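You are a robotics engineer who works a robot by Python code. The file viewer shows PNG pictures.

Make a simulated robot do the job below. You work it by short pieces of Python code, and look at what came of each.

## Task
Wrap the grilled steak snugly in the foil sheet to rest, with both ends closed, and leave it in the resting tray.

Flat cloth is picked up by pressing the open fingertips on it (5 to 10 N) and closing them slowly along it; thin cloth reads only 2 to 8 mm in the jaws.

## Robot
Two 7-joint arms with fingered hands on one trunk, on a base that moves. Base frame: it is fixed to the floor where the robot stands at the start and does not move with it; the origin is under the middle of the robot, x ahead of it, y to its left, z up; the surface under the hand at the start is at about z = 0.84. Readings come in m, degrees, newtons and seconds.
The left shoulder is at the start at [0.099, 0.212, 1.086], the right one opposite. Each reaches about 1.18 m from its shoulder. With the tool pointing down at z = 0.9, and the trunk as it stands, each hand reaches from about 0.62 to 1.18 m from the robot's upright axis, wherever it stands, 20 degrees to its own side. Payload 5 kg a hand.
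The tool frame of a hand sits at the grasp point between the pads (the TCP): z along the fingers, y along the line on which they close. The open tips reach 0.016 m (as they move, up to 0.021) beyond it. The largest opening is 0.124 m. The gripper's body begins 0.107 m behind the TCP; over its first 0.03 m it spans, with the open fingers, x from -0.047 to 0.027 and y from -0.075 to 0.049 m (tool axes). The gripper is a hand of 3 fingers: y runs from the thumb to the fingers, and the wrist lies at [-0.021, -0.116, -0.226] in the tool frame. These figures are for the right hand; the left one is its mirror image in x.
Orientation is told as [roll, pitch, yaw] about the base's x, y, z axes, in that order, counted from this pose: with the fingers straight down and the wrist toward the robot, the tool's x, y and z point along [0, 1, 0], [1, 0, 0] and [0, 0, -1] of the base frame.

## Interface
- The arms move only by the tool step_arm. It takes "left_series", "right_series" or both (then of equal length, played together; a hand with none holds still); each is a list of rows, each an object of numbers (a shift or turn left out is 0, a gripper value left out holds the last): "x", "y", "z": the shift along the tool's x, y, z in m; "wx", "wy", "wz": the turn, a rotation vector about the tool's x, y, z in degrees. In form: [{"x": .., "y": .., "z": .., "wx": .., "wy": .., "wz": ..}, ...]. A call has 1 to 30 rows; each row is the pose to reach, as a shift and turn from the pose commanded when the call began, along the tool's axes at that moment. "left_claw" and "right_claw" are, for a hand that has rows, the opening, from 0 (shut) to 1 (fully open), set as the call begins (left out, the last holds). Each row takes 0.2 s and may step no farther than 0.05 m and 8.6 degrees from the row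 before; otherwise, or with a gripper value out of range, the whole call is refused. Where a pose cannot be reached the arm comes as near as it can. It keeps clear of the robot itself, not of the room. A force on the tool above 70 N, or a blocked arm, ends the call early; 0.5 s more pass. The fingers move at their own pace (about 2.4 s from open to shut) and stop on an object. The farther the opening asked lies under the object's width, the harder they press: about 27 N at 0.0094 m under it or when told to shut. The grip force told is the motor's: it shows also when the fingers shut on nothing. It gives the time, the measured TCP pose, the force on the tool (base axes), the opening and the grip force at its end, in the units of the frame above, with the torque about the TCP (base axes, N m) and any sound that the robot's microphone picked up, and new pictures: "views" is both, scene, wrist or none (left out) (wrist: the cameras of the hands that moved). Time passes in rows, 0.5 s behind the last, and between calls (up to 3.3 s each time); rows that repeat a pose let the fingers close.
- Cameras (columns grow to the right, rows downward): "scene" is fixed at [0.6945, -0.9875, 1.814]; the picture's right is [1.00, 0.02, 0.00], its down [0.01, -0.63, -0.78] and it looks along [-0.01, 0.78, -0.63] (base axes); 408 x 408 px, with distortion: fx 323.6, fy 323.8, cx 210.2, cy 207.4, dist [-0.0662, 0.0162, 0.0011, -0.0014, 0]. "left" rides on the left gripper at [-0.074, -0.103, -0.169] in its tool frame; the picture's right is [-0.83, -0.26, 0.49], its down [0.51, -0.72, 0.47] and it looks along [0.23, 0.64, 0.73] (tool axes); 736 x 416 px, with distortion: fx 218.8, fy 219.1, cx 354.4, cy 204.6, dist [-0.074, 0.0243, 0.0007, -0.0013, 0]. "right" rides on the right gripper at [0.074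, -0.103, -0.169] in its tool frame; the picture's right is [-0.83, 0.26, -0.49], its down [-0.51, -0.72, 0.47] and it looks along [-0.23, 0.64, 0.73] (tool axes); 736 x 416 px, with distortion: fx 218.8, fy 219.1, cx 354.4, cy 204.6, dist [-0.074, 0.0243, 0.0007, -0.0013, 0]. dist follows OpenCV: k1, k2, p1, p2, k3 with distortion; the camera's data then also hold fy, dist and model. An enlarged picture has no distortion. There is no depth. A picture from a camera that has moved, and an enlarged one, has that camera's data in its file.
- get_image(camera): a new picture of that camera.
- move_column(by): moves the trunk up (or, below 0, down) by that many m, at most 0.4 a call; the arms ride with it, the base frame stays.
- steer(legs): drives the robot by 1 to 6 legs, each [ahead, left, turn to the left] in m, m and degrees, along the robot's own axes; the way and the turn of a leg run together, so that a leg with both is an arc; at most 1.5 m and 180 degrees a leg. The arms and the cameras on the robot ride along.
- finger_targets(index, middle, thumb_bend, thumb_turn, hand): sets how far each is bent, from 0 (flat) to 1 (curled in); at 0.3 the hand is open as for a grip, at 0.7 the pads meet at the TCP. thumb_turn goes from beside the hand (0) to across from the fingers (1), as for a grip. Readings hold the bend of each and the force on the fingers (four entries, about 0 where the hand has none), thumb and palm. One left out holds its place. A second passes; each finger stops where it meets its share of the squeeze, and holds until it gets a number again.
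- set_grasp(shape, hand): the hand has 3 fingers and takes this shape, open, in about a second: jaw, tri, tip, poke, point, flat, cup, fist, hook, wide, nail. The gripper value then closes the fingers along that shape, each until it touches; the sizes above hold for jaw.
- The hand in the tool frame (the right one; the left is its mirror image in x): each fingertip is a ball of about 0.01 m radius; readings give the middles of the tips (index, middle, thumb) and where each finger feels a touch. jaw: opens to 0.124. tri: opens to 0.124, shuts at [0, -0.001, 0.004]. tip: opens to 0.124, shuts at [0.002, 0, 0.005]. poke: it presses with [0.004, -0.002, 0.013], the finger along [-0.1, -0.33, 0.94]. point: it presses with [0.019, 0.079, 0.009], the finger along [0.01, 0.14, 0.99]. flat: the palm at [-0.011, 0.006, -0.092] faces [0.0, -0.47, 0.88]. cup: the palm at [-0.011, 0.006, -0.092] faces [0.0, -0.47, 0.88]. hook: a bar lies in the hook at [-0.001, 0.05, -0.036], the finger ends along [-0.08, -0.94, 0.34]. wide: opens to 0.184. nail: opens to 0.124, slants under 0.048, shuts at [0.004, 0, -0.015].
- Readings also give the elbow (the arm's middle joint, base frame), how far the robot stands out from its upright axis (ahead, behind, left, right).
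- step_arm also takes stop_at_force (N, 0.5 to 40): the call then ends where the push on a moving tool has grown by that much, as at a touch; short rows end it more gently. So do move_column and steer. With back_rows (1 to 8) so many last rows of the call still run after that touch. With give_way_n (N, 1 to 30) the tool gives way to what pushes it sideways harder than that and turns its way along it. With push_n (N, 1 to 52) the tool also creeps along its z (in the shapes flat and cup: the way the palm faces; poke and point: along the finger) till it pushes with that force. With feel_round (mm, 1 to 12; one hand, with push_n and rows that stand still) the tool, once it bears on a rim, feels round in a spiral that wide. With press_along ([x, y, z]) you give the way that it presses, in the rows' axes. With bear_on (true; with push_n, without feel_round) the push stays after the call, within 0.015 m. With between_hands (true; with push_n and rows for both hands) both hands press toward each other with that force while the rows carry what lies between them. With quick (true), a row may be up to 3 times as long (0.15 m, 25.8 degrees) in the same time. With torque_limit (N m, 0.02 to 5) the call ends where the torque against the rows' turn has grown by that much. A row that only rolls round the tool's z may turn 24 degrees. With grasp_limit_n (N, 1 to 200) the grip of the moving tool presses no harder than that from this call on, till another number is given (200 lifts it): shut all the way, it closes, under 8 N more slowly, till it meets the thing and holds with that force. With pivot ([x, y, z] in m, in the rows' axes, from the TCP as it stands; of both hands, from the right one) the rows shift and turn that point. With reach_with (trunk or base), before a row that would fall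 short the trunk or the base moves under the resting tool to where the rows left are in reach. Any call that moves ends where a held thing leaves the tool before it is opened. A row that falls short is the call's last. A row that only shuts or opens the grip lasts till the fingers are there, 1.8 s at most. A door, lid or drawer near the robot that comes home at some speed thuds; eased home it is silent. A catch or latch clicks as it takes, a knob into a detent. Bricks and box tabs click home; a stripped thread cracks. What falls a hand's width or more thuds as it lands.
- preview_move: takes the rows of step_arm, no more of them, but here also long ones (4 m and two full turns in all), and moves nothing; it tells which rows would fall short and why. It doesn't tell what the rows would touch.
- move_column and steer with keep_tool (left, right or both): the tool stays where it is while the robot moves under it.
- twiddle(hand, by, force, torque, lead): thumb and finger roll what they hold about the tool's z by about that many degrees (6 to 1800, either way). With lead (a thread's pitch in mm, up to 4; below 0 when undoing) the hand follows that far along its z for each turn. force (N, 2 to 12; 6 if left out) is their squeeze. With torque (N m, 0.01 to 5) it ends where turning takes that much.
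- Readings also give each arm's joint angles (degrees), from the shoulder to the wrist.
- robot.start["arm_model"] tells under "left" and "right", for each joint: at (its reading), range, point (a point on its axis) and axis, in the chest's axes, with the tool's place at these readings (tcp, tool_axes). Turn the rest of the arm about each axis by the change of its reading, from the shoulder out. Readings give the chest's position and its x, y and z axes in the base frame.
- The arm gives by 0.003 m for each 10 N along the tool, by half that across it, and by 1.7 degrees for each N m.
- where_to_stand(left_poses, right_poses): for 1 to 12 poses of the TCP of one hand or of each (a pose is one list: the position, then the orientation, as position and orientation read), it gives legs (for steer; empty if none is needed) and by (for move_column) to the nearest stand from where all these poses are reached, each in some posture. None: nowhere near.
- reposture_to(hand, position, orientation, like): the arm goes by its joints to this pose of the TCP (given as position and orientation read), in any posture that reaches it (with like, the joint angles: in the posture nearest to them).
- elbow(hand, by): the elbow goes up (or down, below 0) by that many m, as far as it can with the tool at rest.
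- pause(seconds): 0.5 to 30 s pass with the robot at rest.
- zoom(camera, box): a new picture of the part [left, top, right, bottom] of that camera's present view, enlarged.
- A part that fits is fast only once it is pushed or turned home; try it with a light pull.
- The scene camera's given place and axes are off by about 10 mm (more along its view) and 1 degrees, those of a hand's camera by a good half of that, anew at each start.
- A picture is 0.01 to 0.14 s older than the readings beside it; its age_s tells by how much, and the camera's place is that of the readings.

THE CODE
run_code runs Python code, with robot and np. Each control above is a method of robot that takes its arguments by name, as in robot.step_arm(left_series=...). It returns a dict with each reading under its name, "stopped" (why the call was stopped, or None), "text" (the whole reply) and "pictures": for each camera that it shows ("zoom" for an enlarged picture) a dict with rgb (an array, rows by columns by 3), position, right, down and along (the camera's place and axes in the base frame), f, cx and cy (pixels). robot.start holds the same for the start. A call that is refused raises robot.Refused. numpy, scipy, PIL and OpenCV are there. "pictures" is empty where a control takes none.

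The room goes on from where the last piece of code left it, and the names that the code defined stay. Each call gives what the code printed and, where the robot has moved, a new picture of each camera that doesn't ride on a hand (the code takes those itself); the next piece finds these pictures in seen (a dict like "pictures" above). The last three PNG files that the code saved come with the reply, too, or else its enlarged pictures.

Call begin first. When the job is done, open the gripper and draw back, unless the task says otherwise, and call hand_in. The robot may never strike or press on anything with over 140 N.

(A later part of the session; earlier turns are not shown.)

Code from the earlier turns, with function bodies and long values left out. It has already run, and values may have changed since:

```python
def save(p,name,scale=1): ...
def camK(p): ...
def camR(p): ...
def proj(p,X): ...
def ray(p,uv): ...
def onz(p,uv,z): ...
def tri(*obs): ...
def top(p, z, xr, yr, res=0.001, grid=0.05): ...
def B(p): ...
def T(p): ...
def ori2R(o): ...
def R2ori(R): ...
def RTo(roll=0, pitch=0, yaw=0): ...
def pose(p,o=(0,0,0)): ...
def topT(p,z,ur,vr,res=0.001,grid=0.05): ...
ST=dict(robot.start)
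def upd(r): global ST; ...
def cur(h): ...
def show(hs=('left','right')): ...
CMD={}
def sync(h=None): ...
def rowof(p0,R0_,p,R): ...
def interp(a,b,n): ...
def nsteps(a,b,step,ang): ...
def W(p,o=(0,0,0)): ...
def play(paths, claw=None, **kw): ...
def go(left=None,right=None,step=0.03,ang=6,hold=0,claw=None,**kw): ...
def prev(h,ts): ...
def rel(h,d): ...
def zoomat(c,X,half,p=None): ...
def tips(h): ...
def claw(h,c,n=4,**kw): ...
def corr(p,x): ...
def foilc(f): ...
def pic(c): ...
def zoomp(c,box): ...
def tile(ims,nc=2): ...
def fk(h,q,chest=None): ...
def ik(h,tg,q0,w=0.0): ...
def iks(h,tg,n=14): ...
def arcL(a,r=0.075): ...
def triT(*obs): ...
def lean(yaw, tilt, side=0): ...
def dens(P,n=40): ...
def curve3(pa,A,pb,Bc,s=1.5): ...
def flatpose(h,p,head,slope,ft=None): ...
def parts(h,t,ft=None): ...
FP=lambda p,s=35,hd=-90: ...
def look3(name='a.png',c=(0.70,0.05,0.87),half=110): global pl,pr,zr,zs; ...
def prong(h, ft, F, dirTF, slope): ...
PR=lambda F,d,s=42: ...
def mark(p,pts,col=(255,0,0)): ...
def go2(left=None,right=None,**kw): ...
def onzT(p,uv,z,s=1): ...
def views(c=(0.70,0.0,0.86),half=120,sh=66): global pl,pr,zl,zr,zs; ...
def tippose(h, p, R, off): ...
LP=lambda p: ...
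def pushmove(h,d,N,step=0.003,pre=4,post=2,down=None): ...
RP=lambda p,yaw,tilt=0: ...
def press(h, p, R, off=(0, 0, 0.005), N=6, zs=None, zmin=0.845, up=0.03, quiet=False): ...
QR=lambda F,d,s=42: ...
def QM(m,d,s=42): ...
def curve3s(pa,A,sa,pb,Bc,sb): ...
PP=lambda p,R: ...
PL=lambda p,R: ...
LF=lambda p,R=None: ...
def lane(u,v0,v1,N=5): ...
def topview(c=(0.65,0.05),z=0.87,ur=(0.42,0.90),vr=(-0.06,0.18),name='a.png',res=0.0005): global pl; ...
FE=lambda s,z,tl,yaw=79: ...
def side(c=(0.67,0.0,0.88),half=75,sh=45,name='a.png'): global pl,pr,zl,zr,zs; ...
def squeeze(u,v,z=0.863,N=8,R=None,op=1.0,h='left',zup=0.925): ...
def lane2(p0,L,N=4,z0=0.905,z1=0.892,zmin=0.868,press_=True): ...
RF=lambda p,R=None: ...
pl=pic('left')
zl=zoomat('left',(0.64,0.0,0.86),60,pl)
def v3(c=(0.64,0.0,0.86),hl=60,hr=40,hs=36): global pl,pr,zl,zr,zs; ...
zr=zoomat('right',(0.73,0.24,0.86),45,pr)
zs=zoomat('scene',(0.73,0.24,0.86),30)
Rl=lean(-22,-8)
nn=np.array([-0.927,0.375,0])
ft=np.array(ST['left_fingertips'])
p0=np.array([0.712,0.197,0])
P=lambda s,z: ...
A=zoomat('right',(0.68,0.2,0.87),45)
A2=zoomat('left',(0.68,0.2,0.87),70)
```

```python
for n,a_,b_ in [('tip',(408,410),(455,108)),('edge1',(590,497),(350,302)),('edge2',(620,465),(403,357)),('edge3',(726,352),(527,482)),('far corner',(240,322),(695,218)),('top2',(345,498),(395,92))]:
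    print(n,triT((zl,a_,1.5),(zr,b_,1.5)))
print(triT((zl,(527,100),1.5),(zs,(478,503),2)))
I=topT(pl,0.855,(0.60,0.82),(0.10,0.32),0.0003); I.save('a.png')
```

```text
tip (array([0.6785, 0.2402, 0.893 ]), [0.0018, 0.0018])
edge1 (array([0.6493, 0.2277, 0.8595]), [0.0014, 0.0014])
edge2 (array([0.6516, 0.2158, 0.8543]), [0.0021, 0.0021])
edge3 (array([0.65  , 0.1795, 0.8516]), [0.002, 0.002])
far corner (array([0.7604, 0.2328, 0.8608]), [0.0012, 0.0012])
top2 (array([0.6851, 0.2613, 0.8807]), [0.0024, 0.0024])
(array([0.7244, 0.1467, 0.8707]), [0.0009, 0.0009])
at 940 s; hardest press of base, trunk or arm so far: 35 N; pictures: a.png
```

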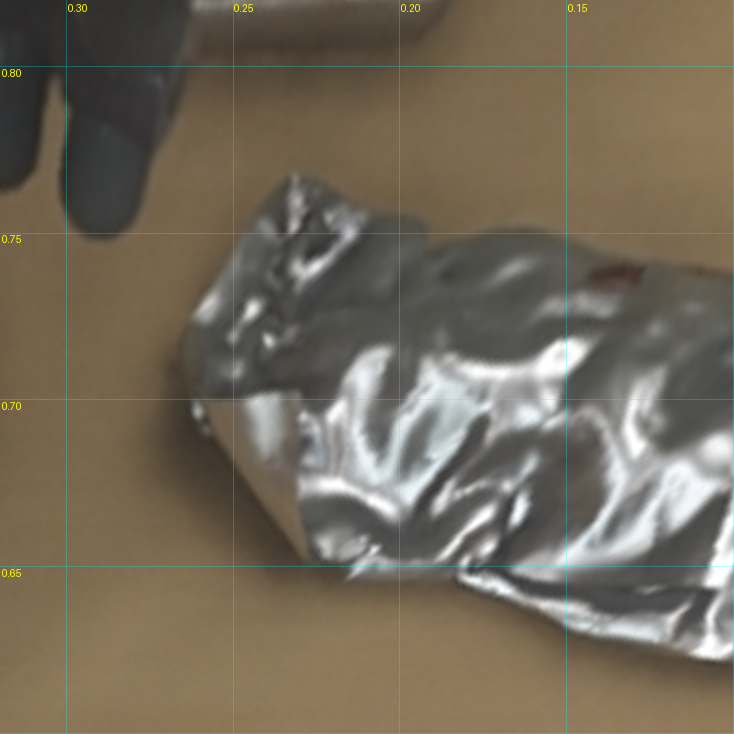

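```python
Rl=lean(-52,-8); d=np.array([0.616,-0.788,0])
go2(left=W((0.63,0.30,0.94),Rl),step=0.02)
claw('left',0.14,6); ft=np.array(ST['left_fingertips']); OFL=ft[:2].mean(0)
p1=np.array([0.675,0.243,0])
go2(left=[LF(p1-0.045*d+[0,0,0.90]),LF(p1-0.045*d+[0,0,0.868])],step=0.012,hold=1)
dz=cur('left')[0][2]-CMD['left'][0][2]; print(dz,tips('left'))
go2(left=[LF(p1-0.04*d+[0,0,0.867-dz]),LF(p1+0.012*d+[0,0,0.869-dz])],step=0.003,stop_at_force=3)
A=zoomat('right',(0.68,0.22,0.87),45); A2=zoomat('left',(0.68,0.22,0.87),70)
go2(left=[LF(p1+0.018*d+[0,0,0.86-dz]),LF(p1+0.018*d+[0,0,0.84])],step=0.003,stop_at_force=3)
print(tips('left')); show('left')
pushmove('left',(0,0,0),5,pre=3,post=0)
go2(left=rel('left',(0,0,0.06)),step=0.01)
go2(left=W((0.72,0.34,0.94),lean(-55,0)),step=0.02)
v3((0.70,0.20,0.87),55,45,45)
```

```text
0.0006809159435788859 [[0.6352 0.2704 0.8687]
 [0.6543 0.2838 0.8686]
 [0.6201 0.3044 0.8754]]
stopped: stopped in row 4 (left hand): the force on the tool changed by as much as was asked; the commanded pose now lies on the row's line, as far along as the tool got
[[0.6749 0.2214 0.8527]
 [0.6955 0.2357 0.8521]
 [0.6597 0.2554 0.8594]]
left T [0.6714 0.2402 0.8602] ori [ -0.3   8.1 -51.7] F [-0.5 -0.  -0.7] gap 0.0177 gf 0.1 ff [0.1, 0.0, 0.0, 0.0, 0.0, 0.0] q [110.7, 44.9, -66.0, 104.9, 80.3, -76.1, 4.0]
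STOPPED stopped in row 4 (left hand): the force on the tool changed by as much as was asked; the commanded pose now lies on the row's line, as far along as the tool got
at 959 s; hardest press of base, trunk or arm so far: 35 N; pictures: scene, a.png, b.png, c.png
```

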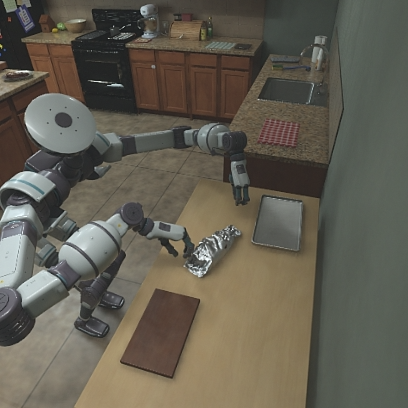

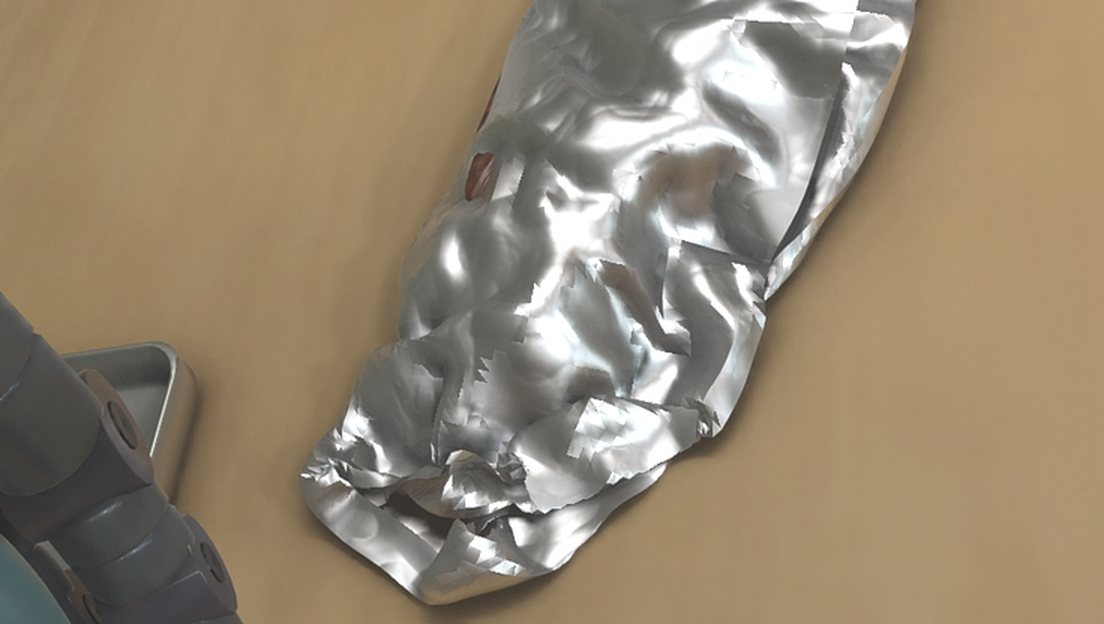

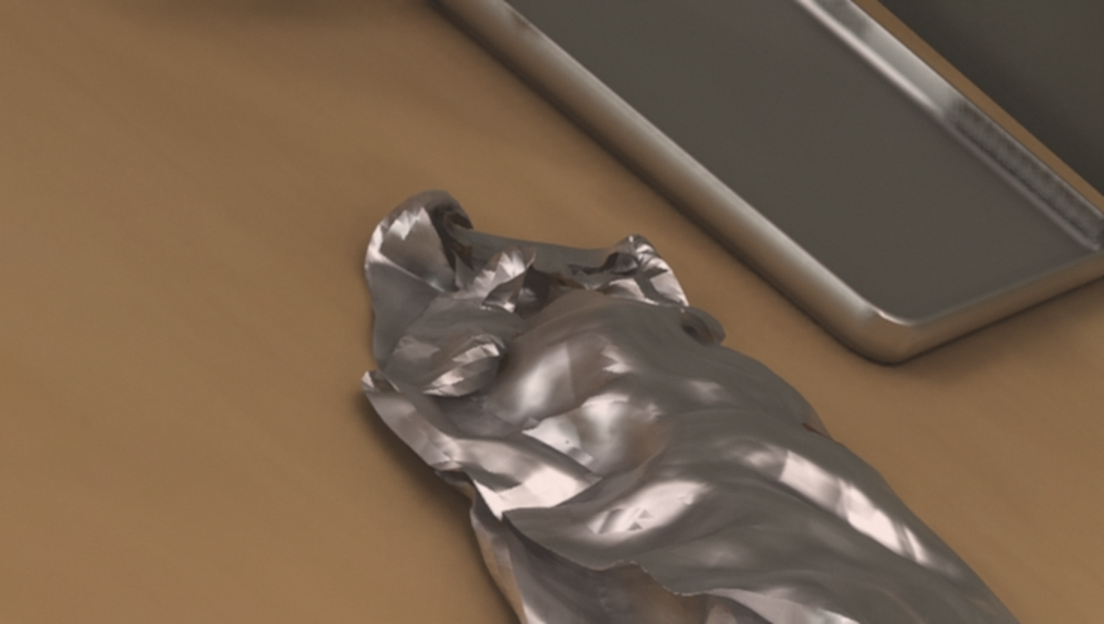

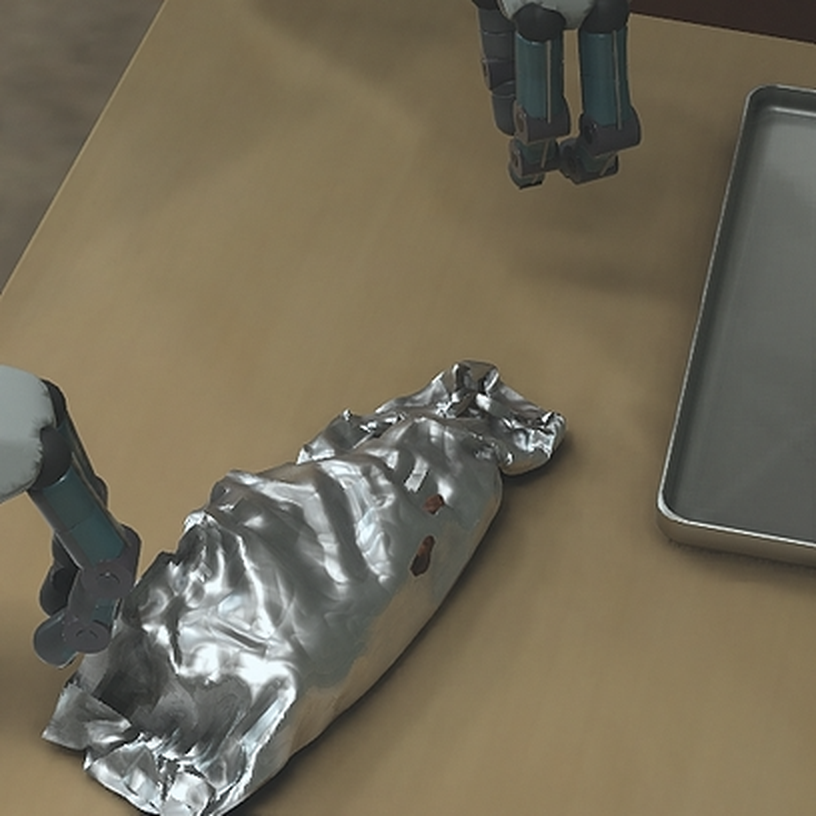

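```python
for n,a_,b_ in [('near',(455,520),(440,195)),('far corner',(318,468),(635,237)),('bump',(465,455),(515,253))]:
    print(n,triT((zl,a_,1.5),(zr,b_,1.5)))
for uv in [(305,495),(360,555),(425,603),(545,572),(660,480)]: print(onzT(zl,(uv[0]/1.5,uv[1]/1.5),0.85))
ax=np.array([0.47,0.883,0]); Rl=lean(-118,-8)
go2(left=W((0.78,0.33,0.93),Rl),step=0.02)
p1=np.array([0.738,0.256,0])
go2(left=[LF(p1+0.04*ax+[0,0,0.90]),LF(p1+0.04*ax+[0,0,0.86])],step=0.012,hold=1)
dz=cur('left')[0][2]-CMD['left'][0][2]; print(dz,tips('left'))
go2(left=[LF(p1+0.035*ax+[0,0,0.856-dz]),LF(p1+0.008*ax+[0,0,0.857-dz]),LF(p1-0.008*ax+[0,0,0.868-dz])],step=0.003,stop_at_force=4)
print(tips('left')); show('left')
save(zoomat('right',(0.72,0.23,0.86),35),'b.png',1.5); save(zoomat('scene',(0.72,0.22,0.86),28),'c.png',2)
```

```text
near (array([0.7148, 0.252 , 0.8628]), [0.0005, 0.0005])
far corner (array([0.7603, 0.232 , 0.8593]), [0.0016, 0.0016])
bump (array([0.7171, 0.2318, 0.8613]), [0.0006, 0.0006])
[0.766 0.236 0.85 ]
[0.745 0.255 0.85 ]
[0.724 0.268 0.85 ]
[0.696 0.259 0.85 ]
[0.672 0.234 0.85 ]
-0.0026190840564210838 [[0.7486 0.2934 0.858 ]
 [0.7707 0.282  0.8576]
 [0.7744 0.3247 0.864 ]]
[[0.7249 0.2523 0.8694]
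 [0.747  0.2408 0.869 ]
 [0.7507 0.2835 0.8754]]
left T [0.7408 0.265  0.8763] ori [  -0.3    8.2 -118.2] F [ 0.2 -0.3 -0.1] gap 0.0169 gf 0.0 ff [0.0, 0.0, 0.1, 0.0, 0.0, 0.0] q [114.6, 30.7, -63.5, 73.3, 102.7, -100.0, -74.5]
at 969 s; hardest press of base, trunk or arm so far: 35 N; pictures: scene, b.png, c.png
```

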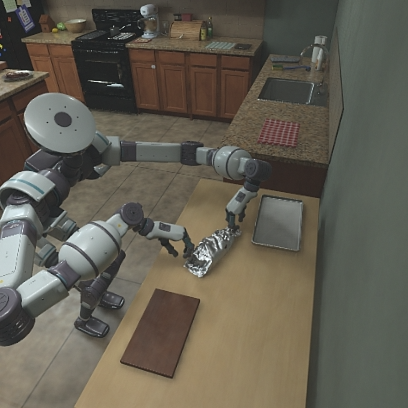

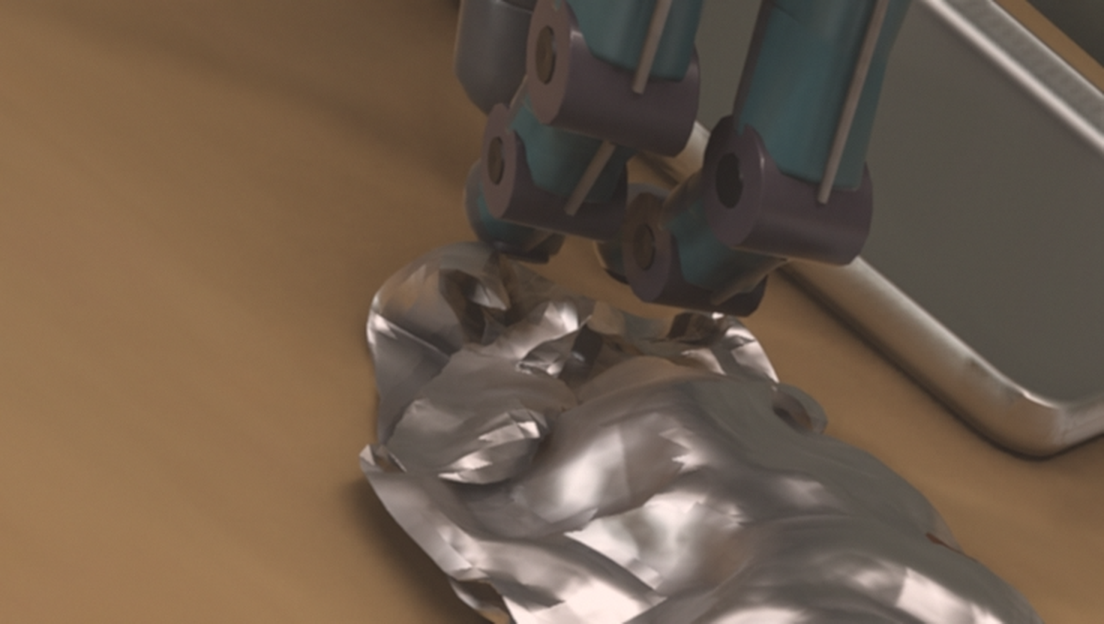

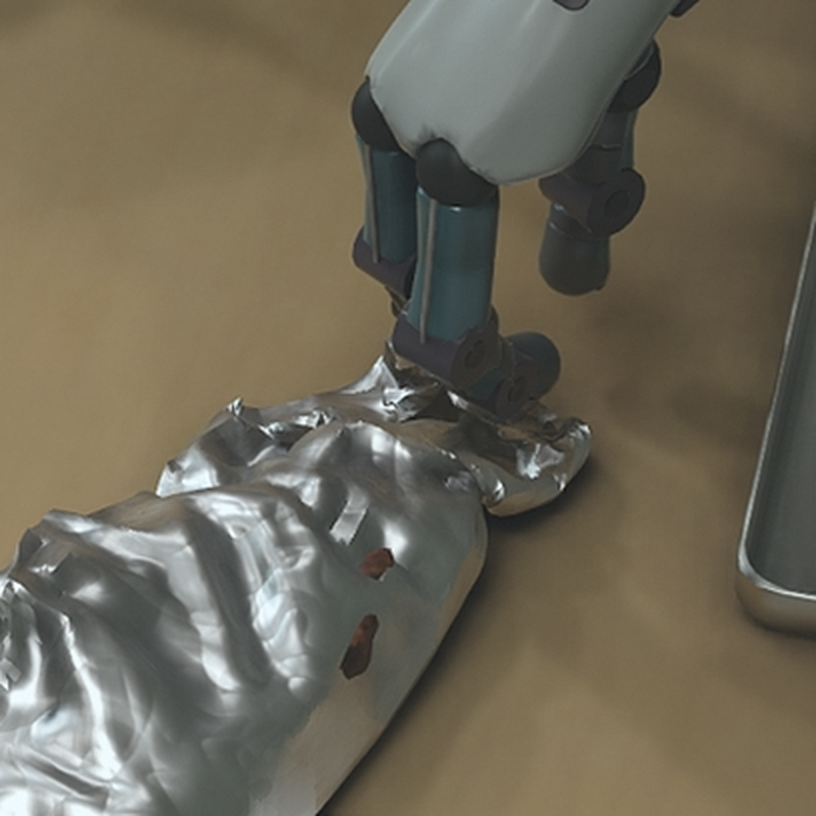

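```python
go2(left=[LF(p1-0.016*ax+[0,0,0.862-dz]),LF(p1-0.016*ax+[0,0,0.84])],step=0.003,stop_at_force=4)
pushmove('left',(0,0,0),7,pre=4,post=0)
print(tips('left')); show('left')
go2(left=rel('left',(0,0,0.06)),step=0.01)
go2(left=[W((0.80,0.35,0.94),lean(-80,0))],step=0.02)
v3((0.715,0.215,0.86),45,35,28)
```

```text
stopped: stopped in row 7 (left hand): the force on the tool changed by as much as was asked; the commanded pose now lies on the row's line, as far along as the tool got
[[0.7218 0.2471 0.8516]
 [0.741  0.2358 0.8506]
 [0.7462 0.2764 0.8567]]
left T [0.7363 0.2579 0.8577] ori [  -0.3    8.  -118.2] F [-1.8  0.   6.9] gap 0.0181 gf 0.0 ff [2.1, 0.0, 0.0, 0.0, 0.0, 0.1] q [112.9, 30.6, -63.3, 74.2, 101.9, -98.9, -74.2]
at 977 s; hardest press of base, trunk or arm so far: 35 N; pictures: scene, a.png, b.png, c.png
```

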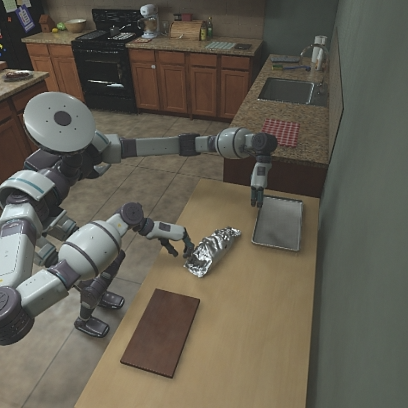

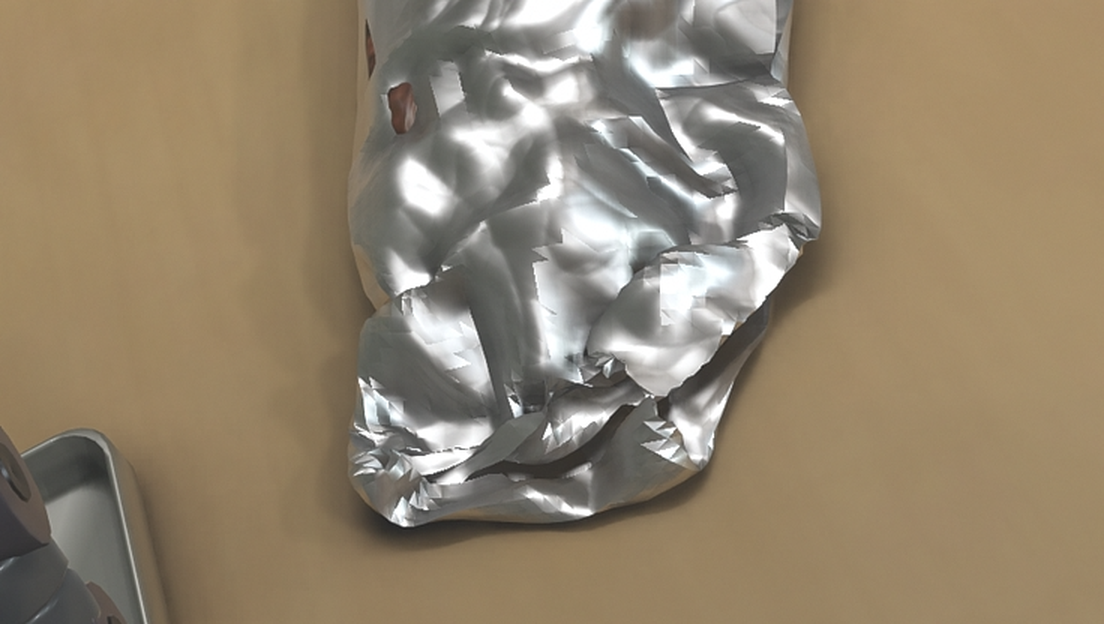

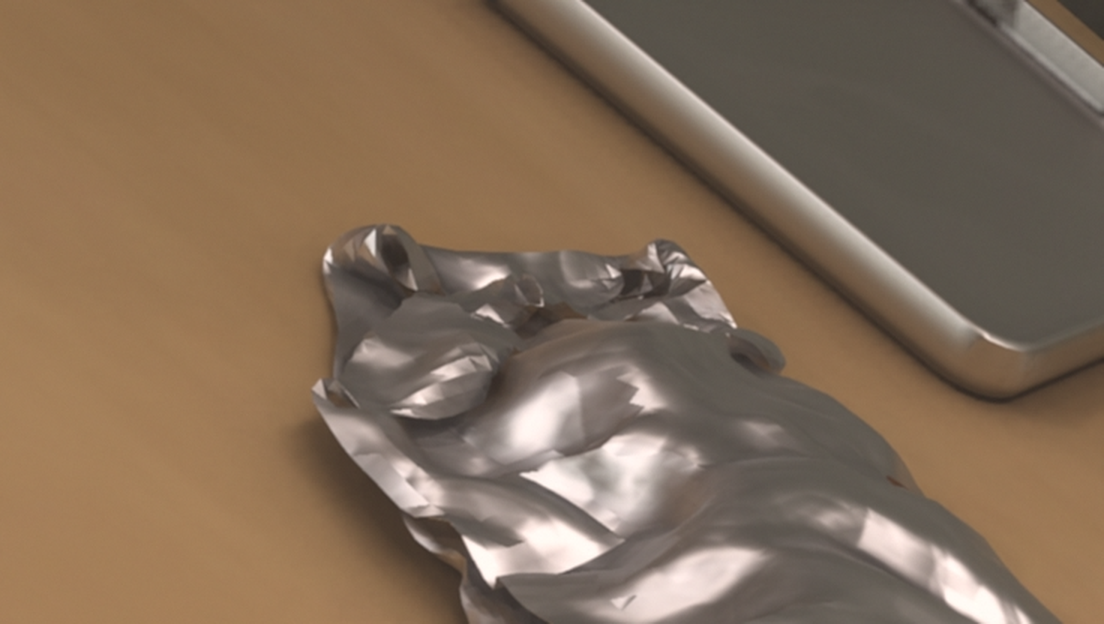

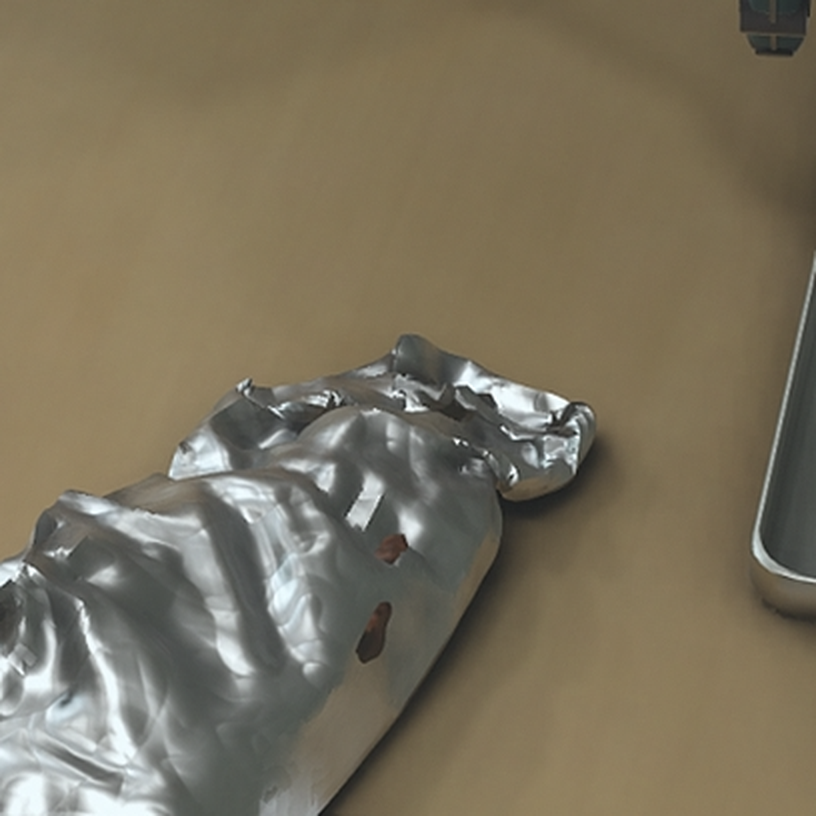

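```python
for uv in [(352,470),(400,527),(585,518),(700,470),(765,320),(818,235)]: print(onzT(zl,(uv[0]/1.5,uv[1]/1.5),0.848))
Rr=lean(64,-18); ax=np.array([0.438,0.899,0])
go2(left=W((0.64,0.42,0.93),lean(-25,10)),right=W((0.62,0.05,0.97),lean(40,0)),step=0.02)
claw('right',1.0,8); ft=np.array(ST['right_fingertips']); OFR=ft[:2].mean(0); print(ft)
pe=np.array([0.738,0.254,0])
print(prev('right',[RF(pe+0.03*ax+[0,0,0.94]),RF(pe+0.03*ax+[0,0,0.852]),RF(pe-0.04*ax+[0,0,0.885])]))
print(parts('right',RF(pe+0.03*ax+[0,0,0.852])), parts('left',CMD['left']))
```

```text
[0.766 0.221 0.848]
[0.759 0.241 0.848]
[0.723 0.258 0.848]
[0.699 0.257 0.848]
[0.675 0.229 0.848]
[0.658 0.214 0.848]
[[ 0.0092  0.0699  0.004 ]
 [-0.015   0.0717  0.0042]
 [-0.0009 -0.0717  0.001 ]]
every row is in reach
right fingertips at the last pose, as now bent (base frame): [[0.746, 0.03, 0.885], [0.765, 0.015, 0.884], [0.664, -0.077, 0.93]]
{'i': array([0.74 , 0.286, 0.852]), 'm': array([0.762, 0.276, 0.852]), 'th': array([0.69 , 0.161, 0.899]), 'wrist': array([0.721, 0.177, 1.129]), 'cam': array([0.633, 0.214, 1.07 ])} {'i': array([0.653, 0.405, 0.929]), 'm': array([0.663, 0.427, 0.928]), 'th': array([0.624, 0.428, 0.922]), 'wrist': array([0.51 , 0.504, 1.132]), 'cam': array([0.49 , 0.408, 1.079])}
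at 984 s; hardest press of base, trunk or arm so far: 35 N; pictures: scene
```

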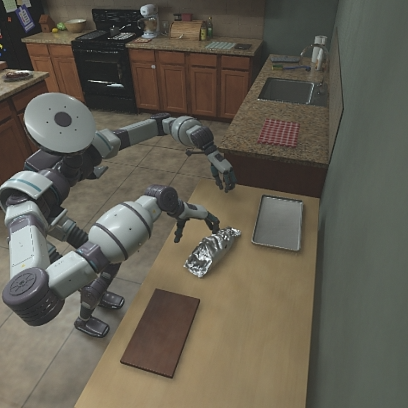

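```python
pe=np.array([0.737,0.251,0])
go2(right=[RF(pe+0.028*ax+[0,0,0.95]),RF(pe+0.028*ax+[0,0,0.88])],step=0.015)
go2(right=[RF(pe+0.028*ax+[0,0,0.842])],step=0.003,stop_at_force=2.5)
print(tips('right')); 
zc=T(CMD['right'][0]+CMD['right'][1]@OFR)[2]+0.0012; print(zc)
go2(right=[RF(pe+0.028*ax+[0,0,zc]),RF(pe+0.003*ax+[0,0,zc]),RF(pe-0.009*ax+[0,0,zc+0.011])],step=0.003,stop_at_force=4)
print(tips('right')); show('right')
v3((0.725,0.23,0.86),40,55,26)
```

```text
stopped: stopped in row 11 (right hand): the force on the tool changed by as much as was asked; the commanded pose now lies on the row's line, as far along as the tool got
[[0.7429 0.2837 0.8519]
 [0.7652 0.2729 0.851 ]
 [0.6919 0.1583 0.8981]]
0.8530637313117699
[[0.7213 0.2481 0.8647]
 [0.7434 0.2385 0.8633]
 [0.6703 0.1228 0.9117]]
right T [0.6995 0.1848 0.8905] ori [-0.2 18.  64. ] F [-0.6  0.4 -0.1] gap 0.1235 gf 0.1 ff [0.0, 0.0, 0.0, 0.0, 0.0, 0.0] q [131.0, 23.7, -88.9, 87.3, 93.5, -74.1, 0.5]
at 996 s; hardest press of base, trunk or arm so far: 35 N; pictures: scene, a.png, b.png, c.png
```

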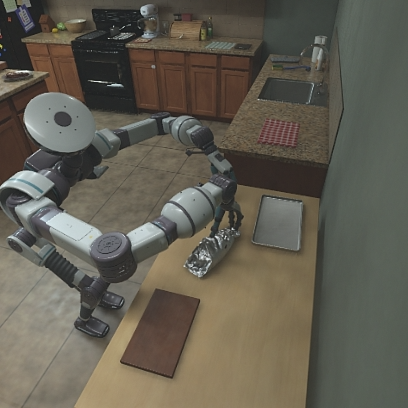

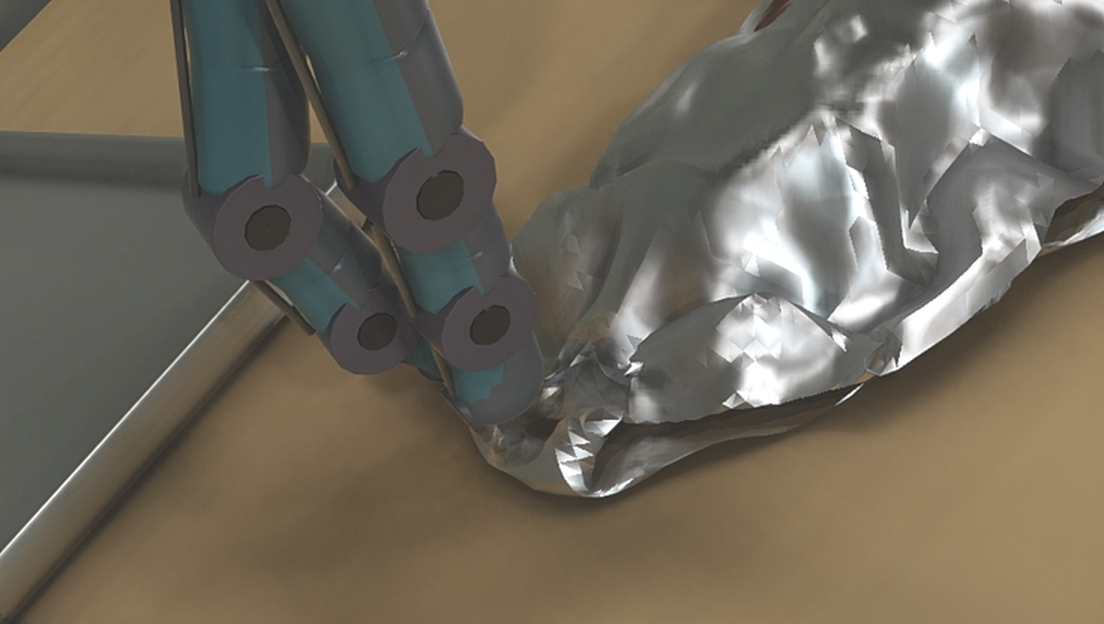

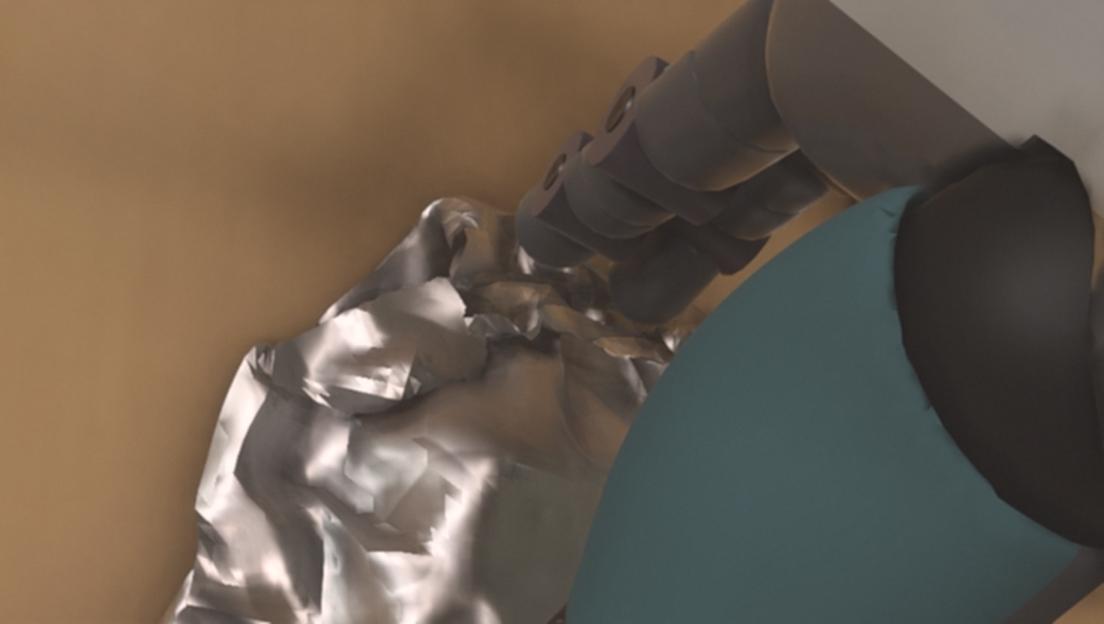

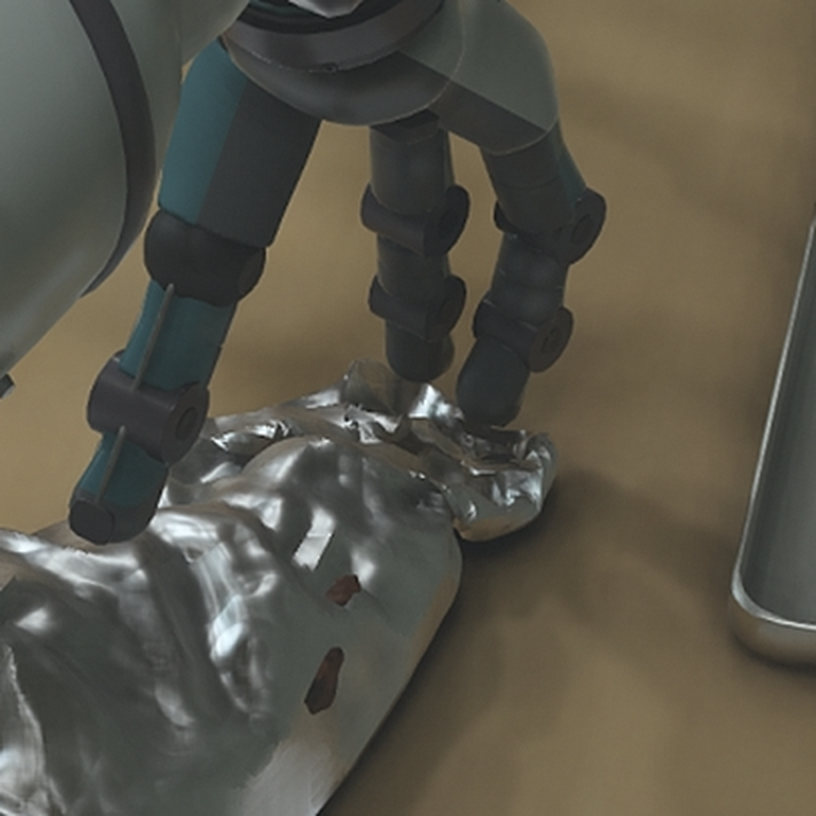

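```python
go2(right=[RF(pe-0.0*ax+[0,0,zc+0.025]),RF(pe+0.028*ax+[0,0,zc+0.02]),RF(pe+0.028*ax+[0,0,zc-0.001])],step=0.006,hold=1)
print(tips('right'))
go2(right=[RF(pe-0.012*ax+[0,0,zc-0.001])],step=0.003,stop_at_force=4)
print(tips('right')); show('right')
v3((0.725,0.23,0.86),40,55,26)
```

```text
[[0.7404 0.2808 0.8535]
 [0.7626 0.2713 0.8521]
 [0.6893 0.1557 0.9005]]
[[0.721  0.2447 0.8518]
 [0.7432 0.2351 0.8504]
 [0.6701 0.1195 0.8988]]
right T [0.6993 0.1814 0.8776] ori [-0.3 18.  64. ] F [0.4 0.6 0.4] gap 0.1235 gf 0.1 ff [0.0, 0.0, 0.1, 0.0, 0.0, 0.0] q [130.9, 24.2, -89.5, 87.9, 93.3, -73.4, 0.6]
at 1003 s; hardest press of base, trunk or arm so far: 35 N; pictures: scene, a.png, b.png, c.png
```

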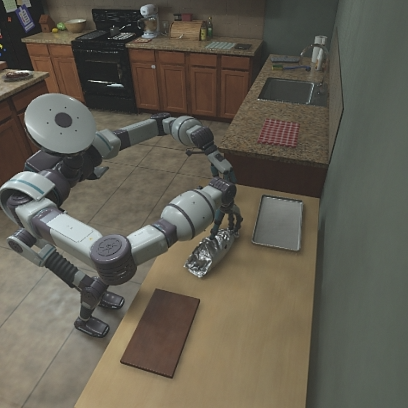

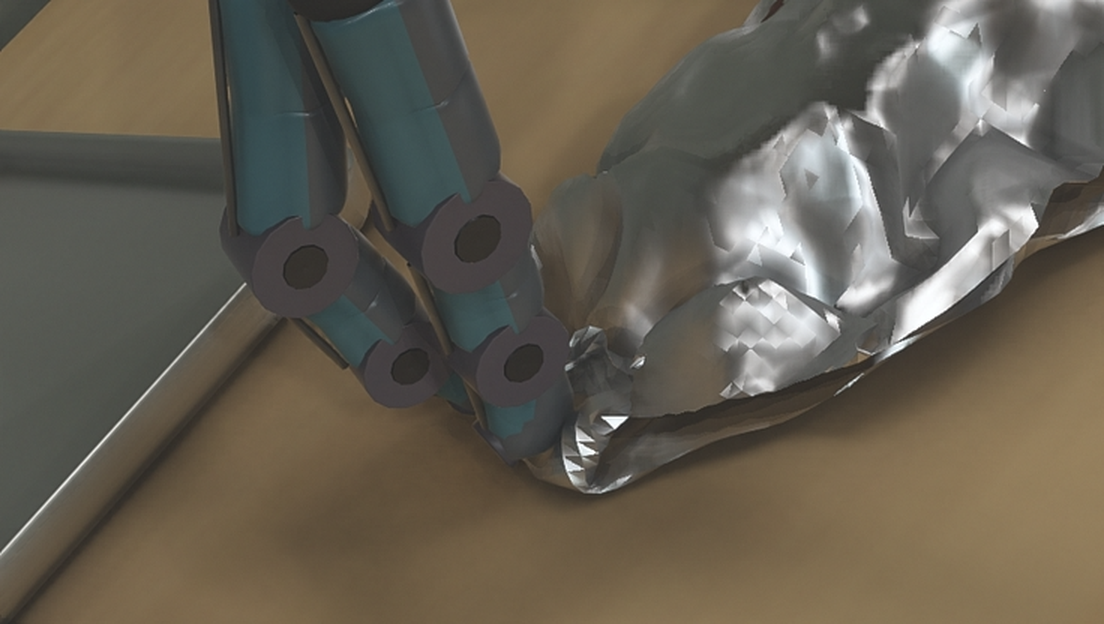

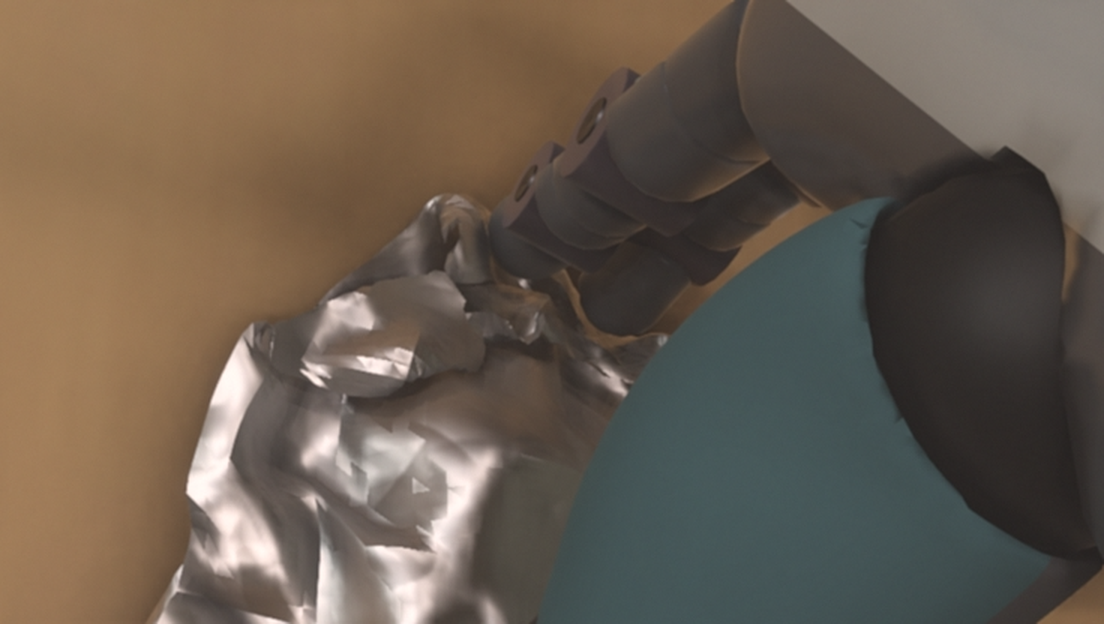

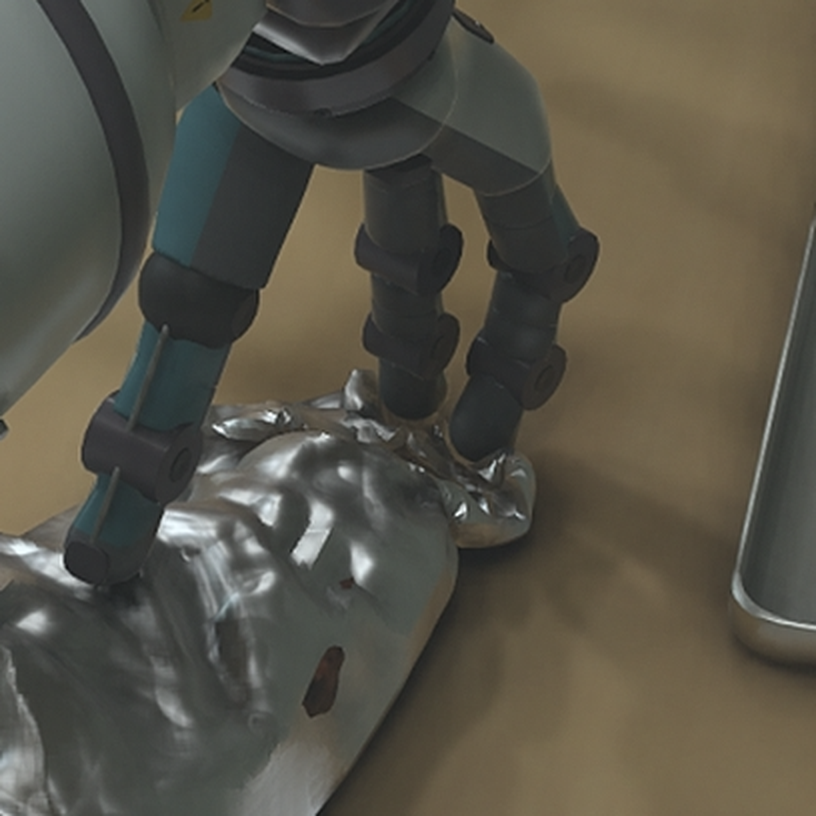

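```python
go2(right=[RF(pe-0.034*ax+[0,0,zc-0.0005])],step=0.003,stop_at_force=3)
print(tips('right')); show('right')
A=zoomat('left',(0.72,0.22,0.86),40); 
go2(right=[RF(pe-0.025*ax+[0,0,zc+0.002]),RF(pe+0.0*ax+[0,0,zc+0.004]),RF(pe+0.005*ax+[0,0,0.93])],step=0.008)
go2(right=W((0.62,0.05,0.97),lean(40,0)),step=0.02)
go2(left=[W((0.80,0.35,0.94),lean(-80,0))],step=0.02)
v3((0.71,0.20,0.86),45,40,30)
```

```text
[[0.71   0.226  0.8549]
 [0.7317 0.2152 0.8521]
 [0.6599 0.1001 0.8996]]
right T [0.6892 0.162  0.8785] ori [-0.3 17.9 63.9] F [1.1 0.1 1. ] gap 0.1212 gf 0.0 ff [0.0, 0.0, 0.0, 0.0, 0.1, 0.0] q [130.1, 26.8, -89.5, 90.7, 92.8, -73.1, 0.8]
at 1015 s; hardest press of base, trunk or arm so far: 35 N; pictures: scene, a.png, b.png, c.png
```

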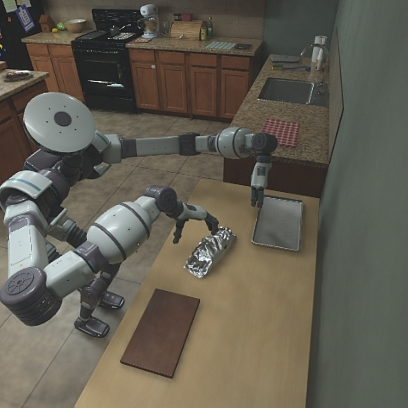

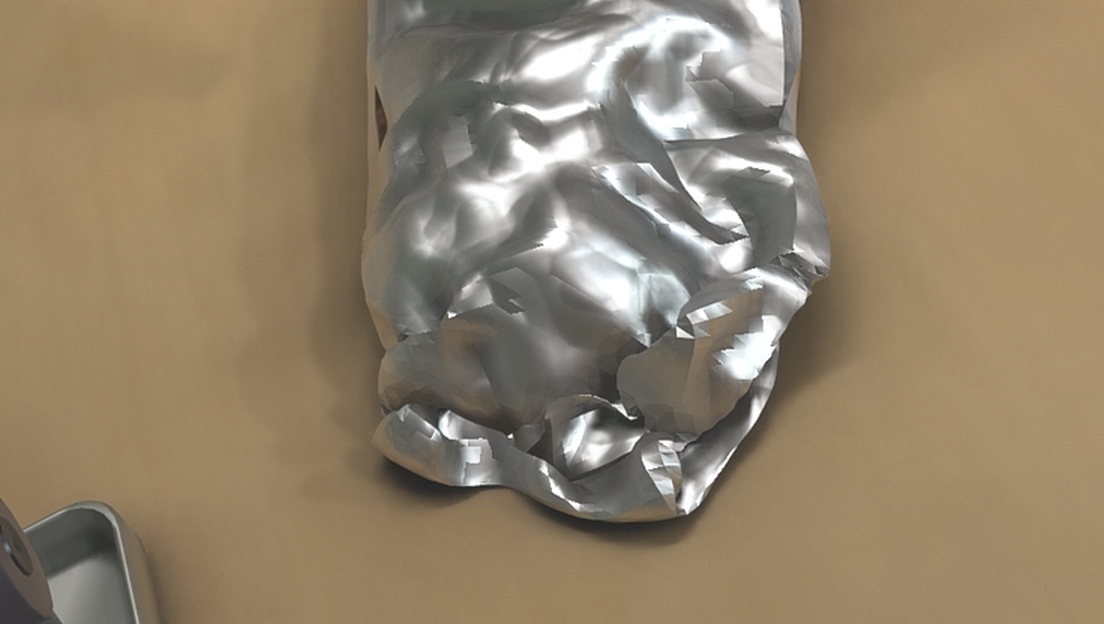

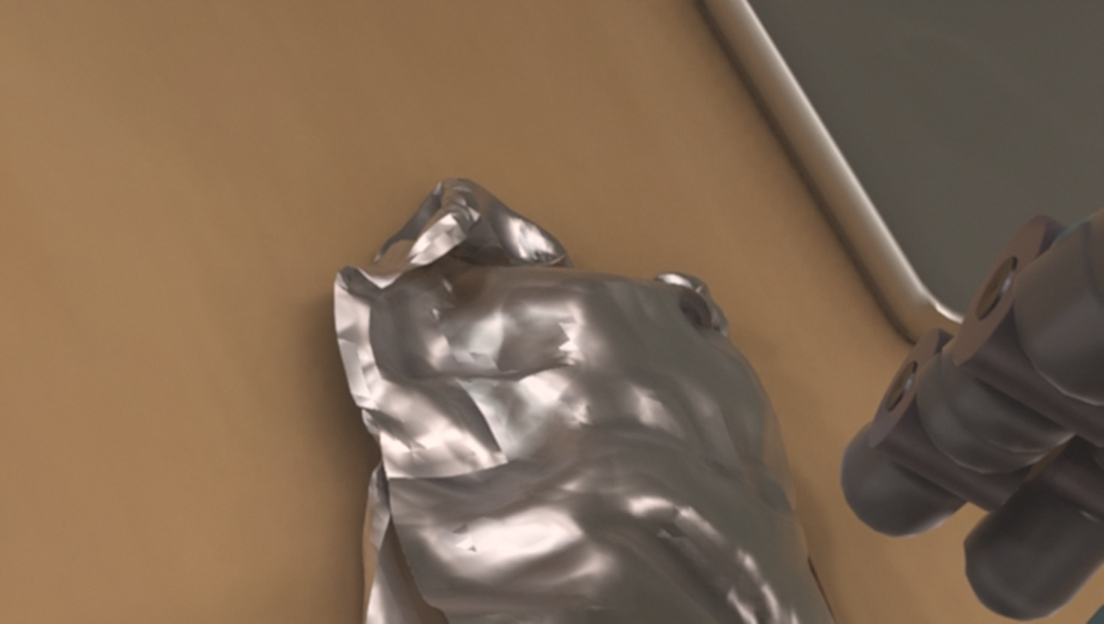

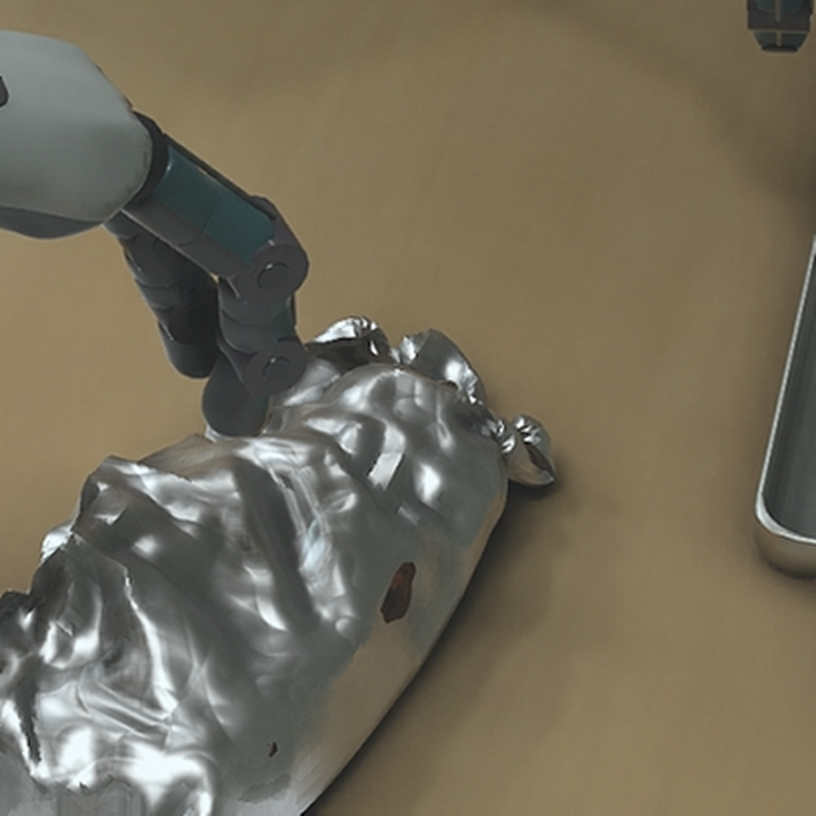

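```python
for uv in [(378,455),(440,486),(500,487),(600,522),(690,515),(775,385),(828,275)]: print(onzT(zl,(uv[0]/1.5,uv[1]/1.5),0.848))
go2(right=W((0.60,-0.16,0.98),lean(40,0)),step=0.02)
I=topview((0.68,0.15),0.865,(0.55,0.82),(-0.08,0.30),'a.png',0.0004)
pr=pic('right'); save(zoomat('right',(0.66,0.06,0.86),40,pr),'b.png',1.5); save(zoomat('scene',(0.68,0.10,0.86),42),'c.png',2)
```

```text
[0.754 0.203 0.848]
[0.743 0.22  0.848]
[0.731 0.227 0.848]
[0.715 0.247 0.848]
[0.699 0.254 0.848]
[0.674 0.232 0.848]
[0.654 0.21  0.848]
at 1021 s; hardest press of base, trunk or arm so far: 35 N; pictures: scene, a.png, b.png, c.png
```

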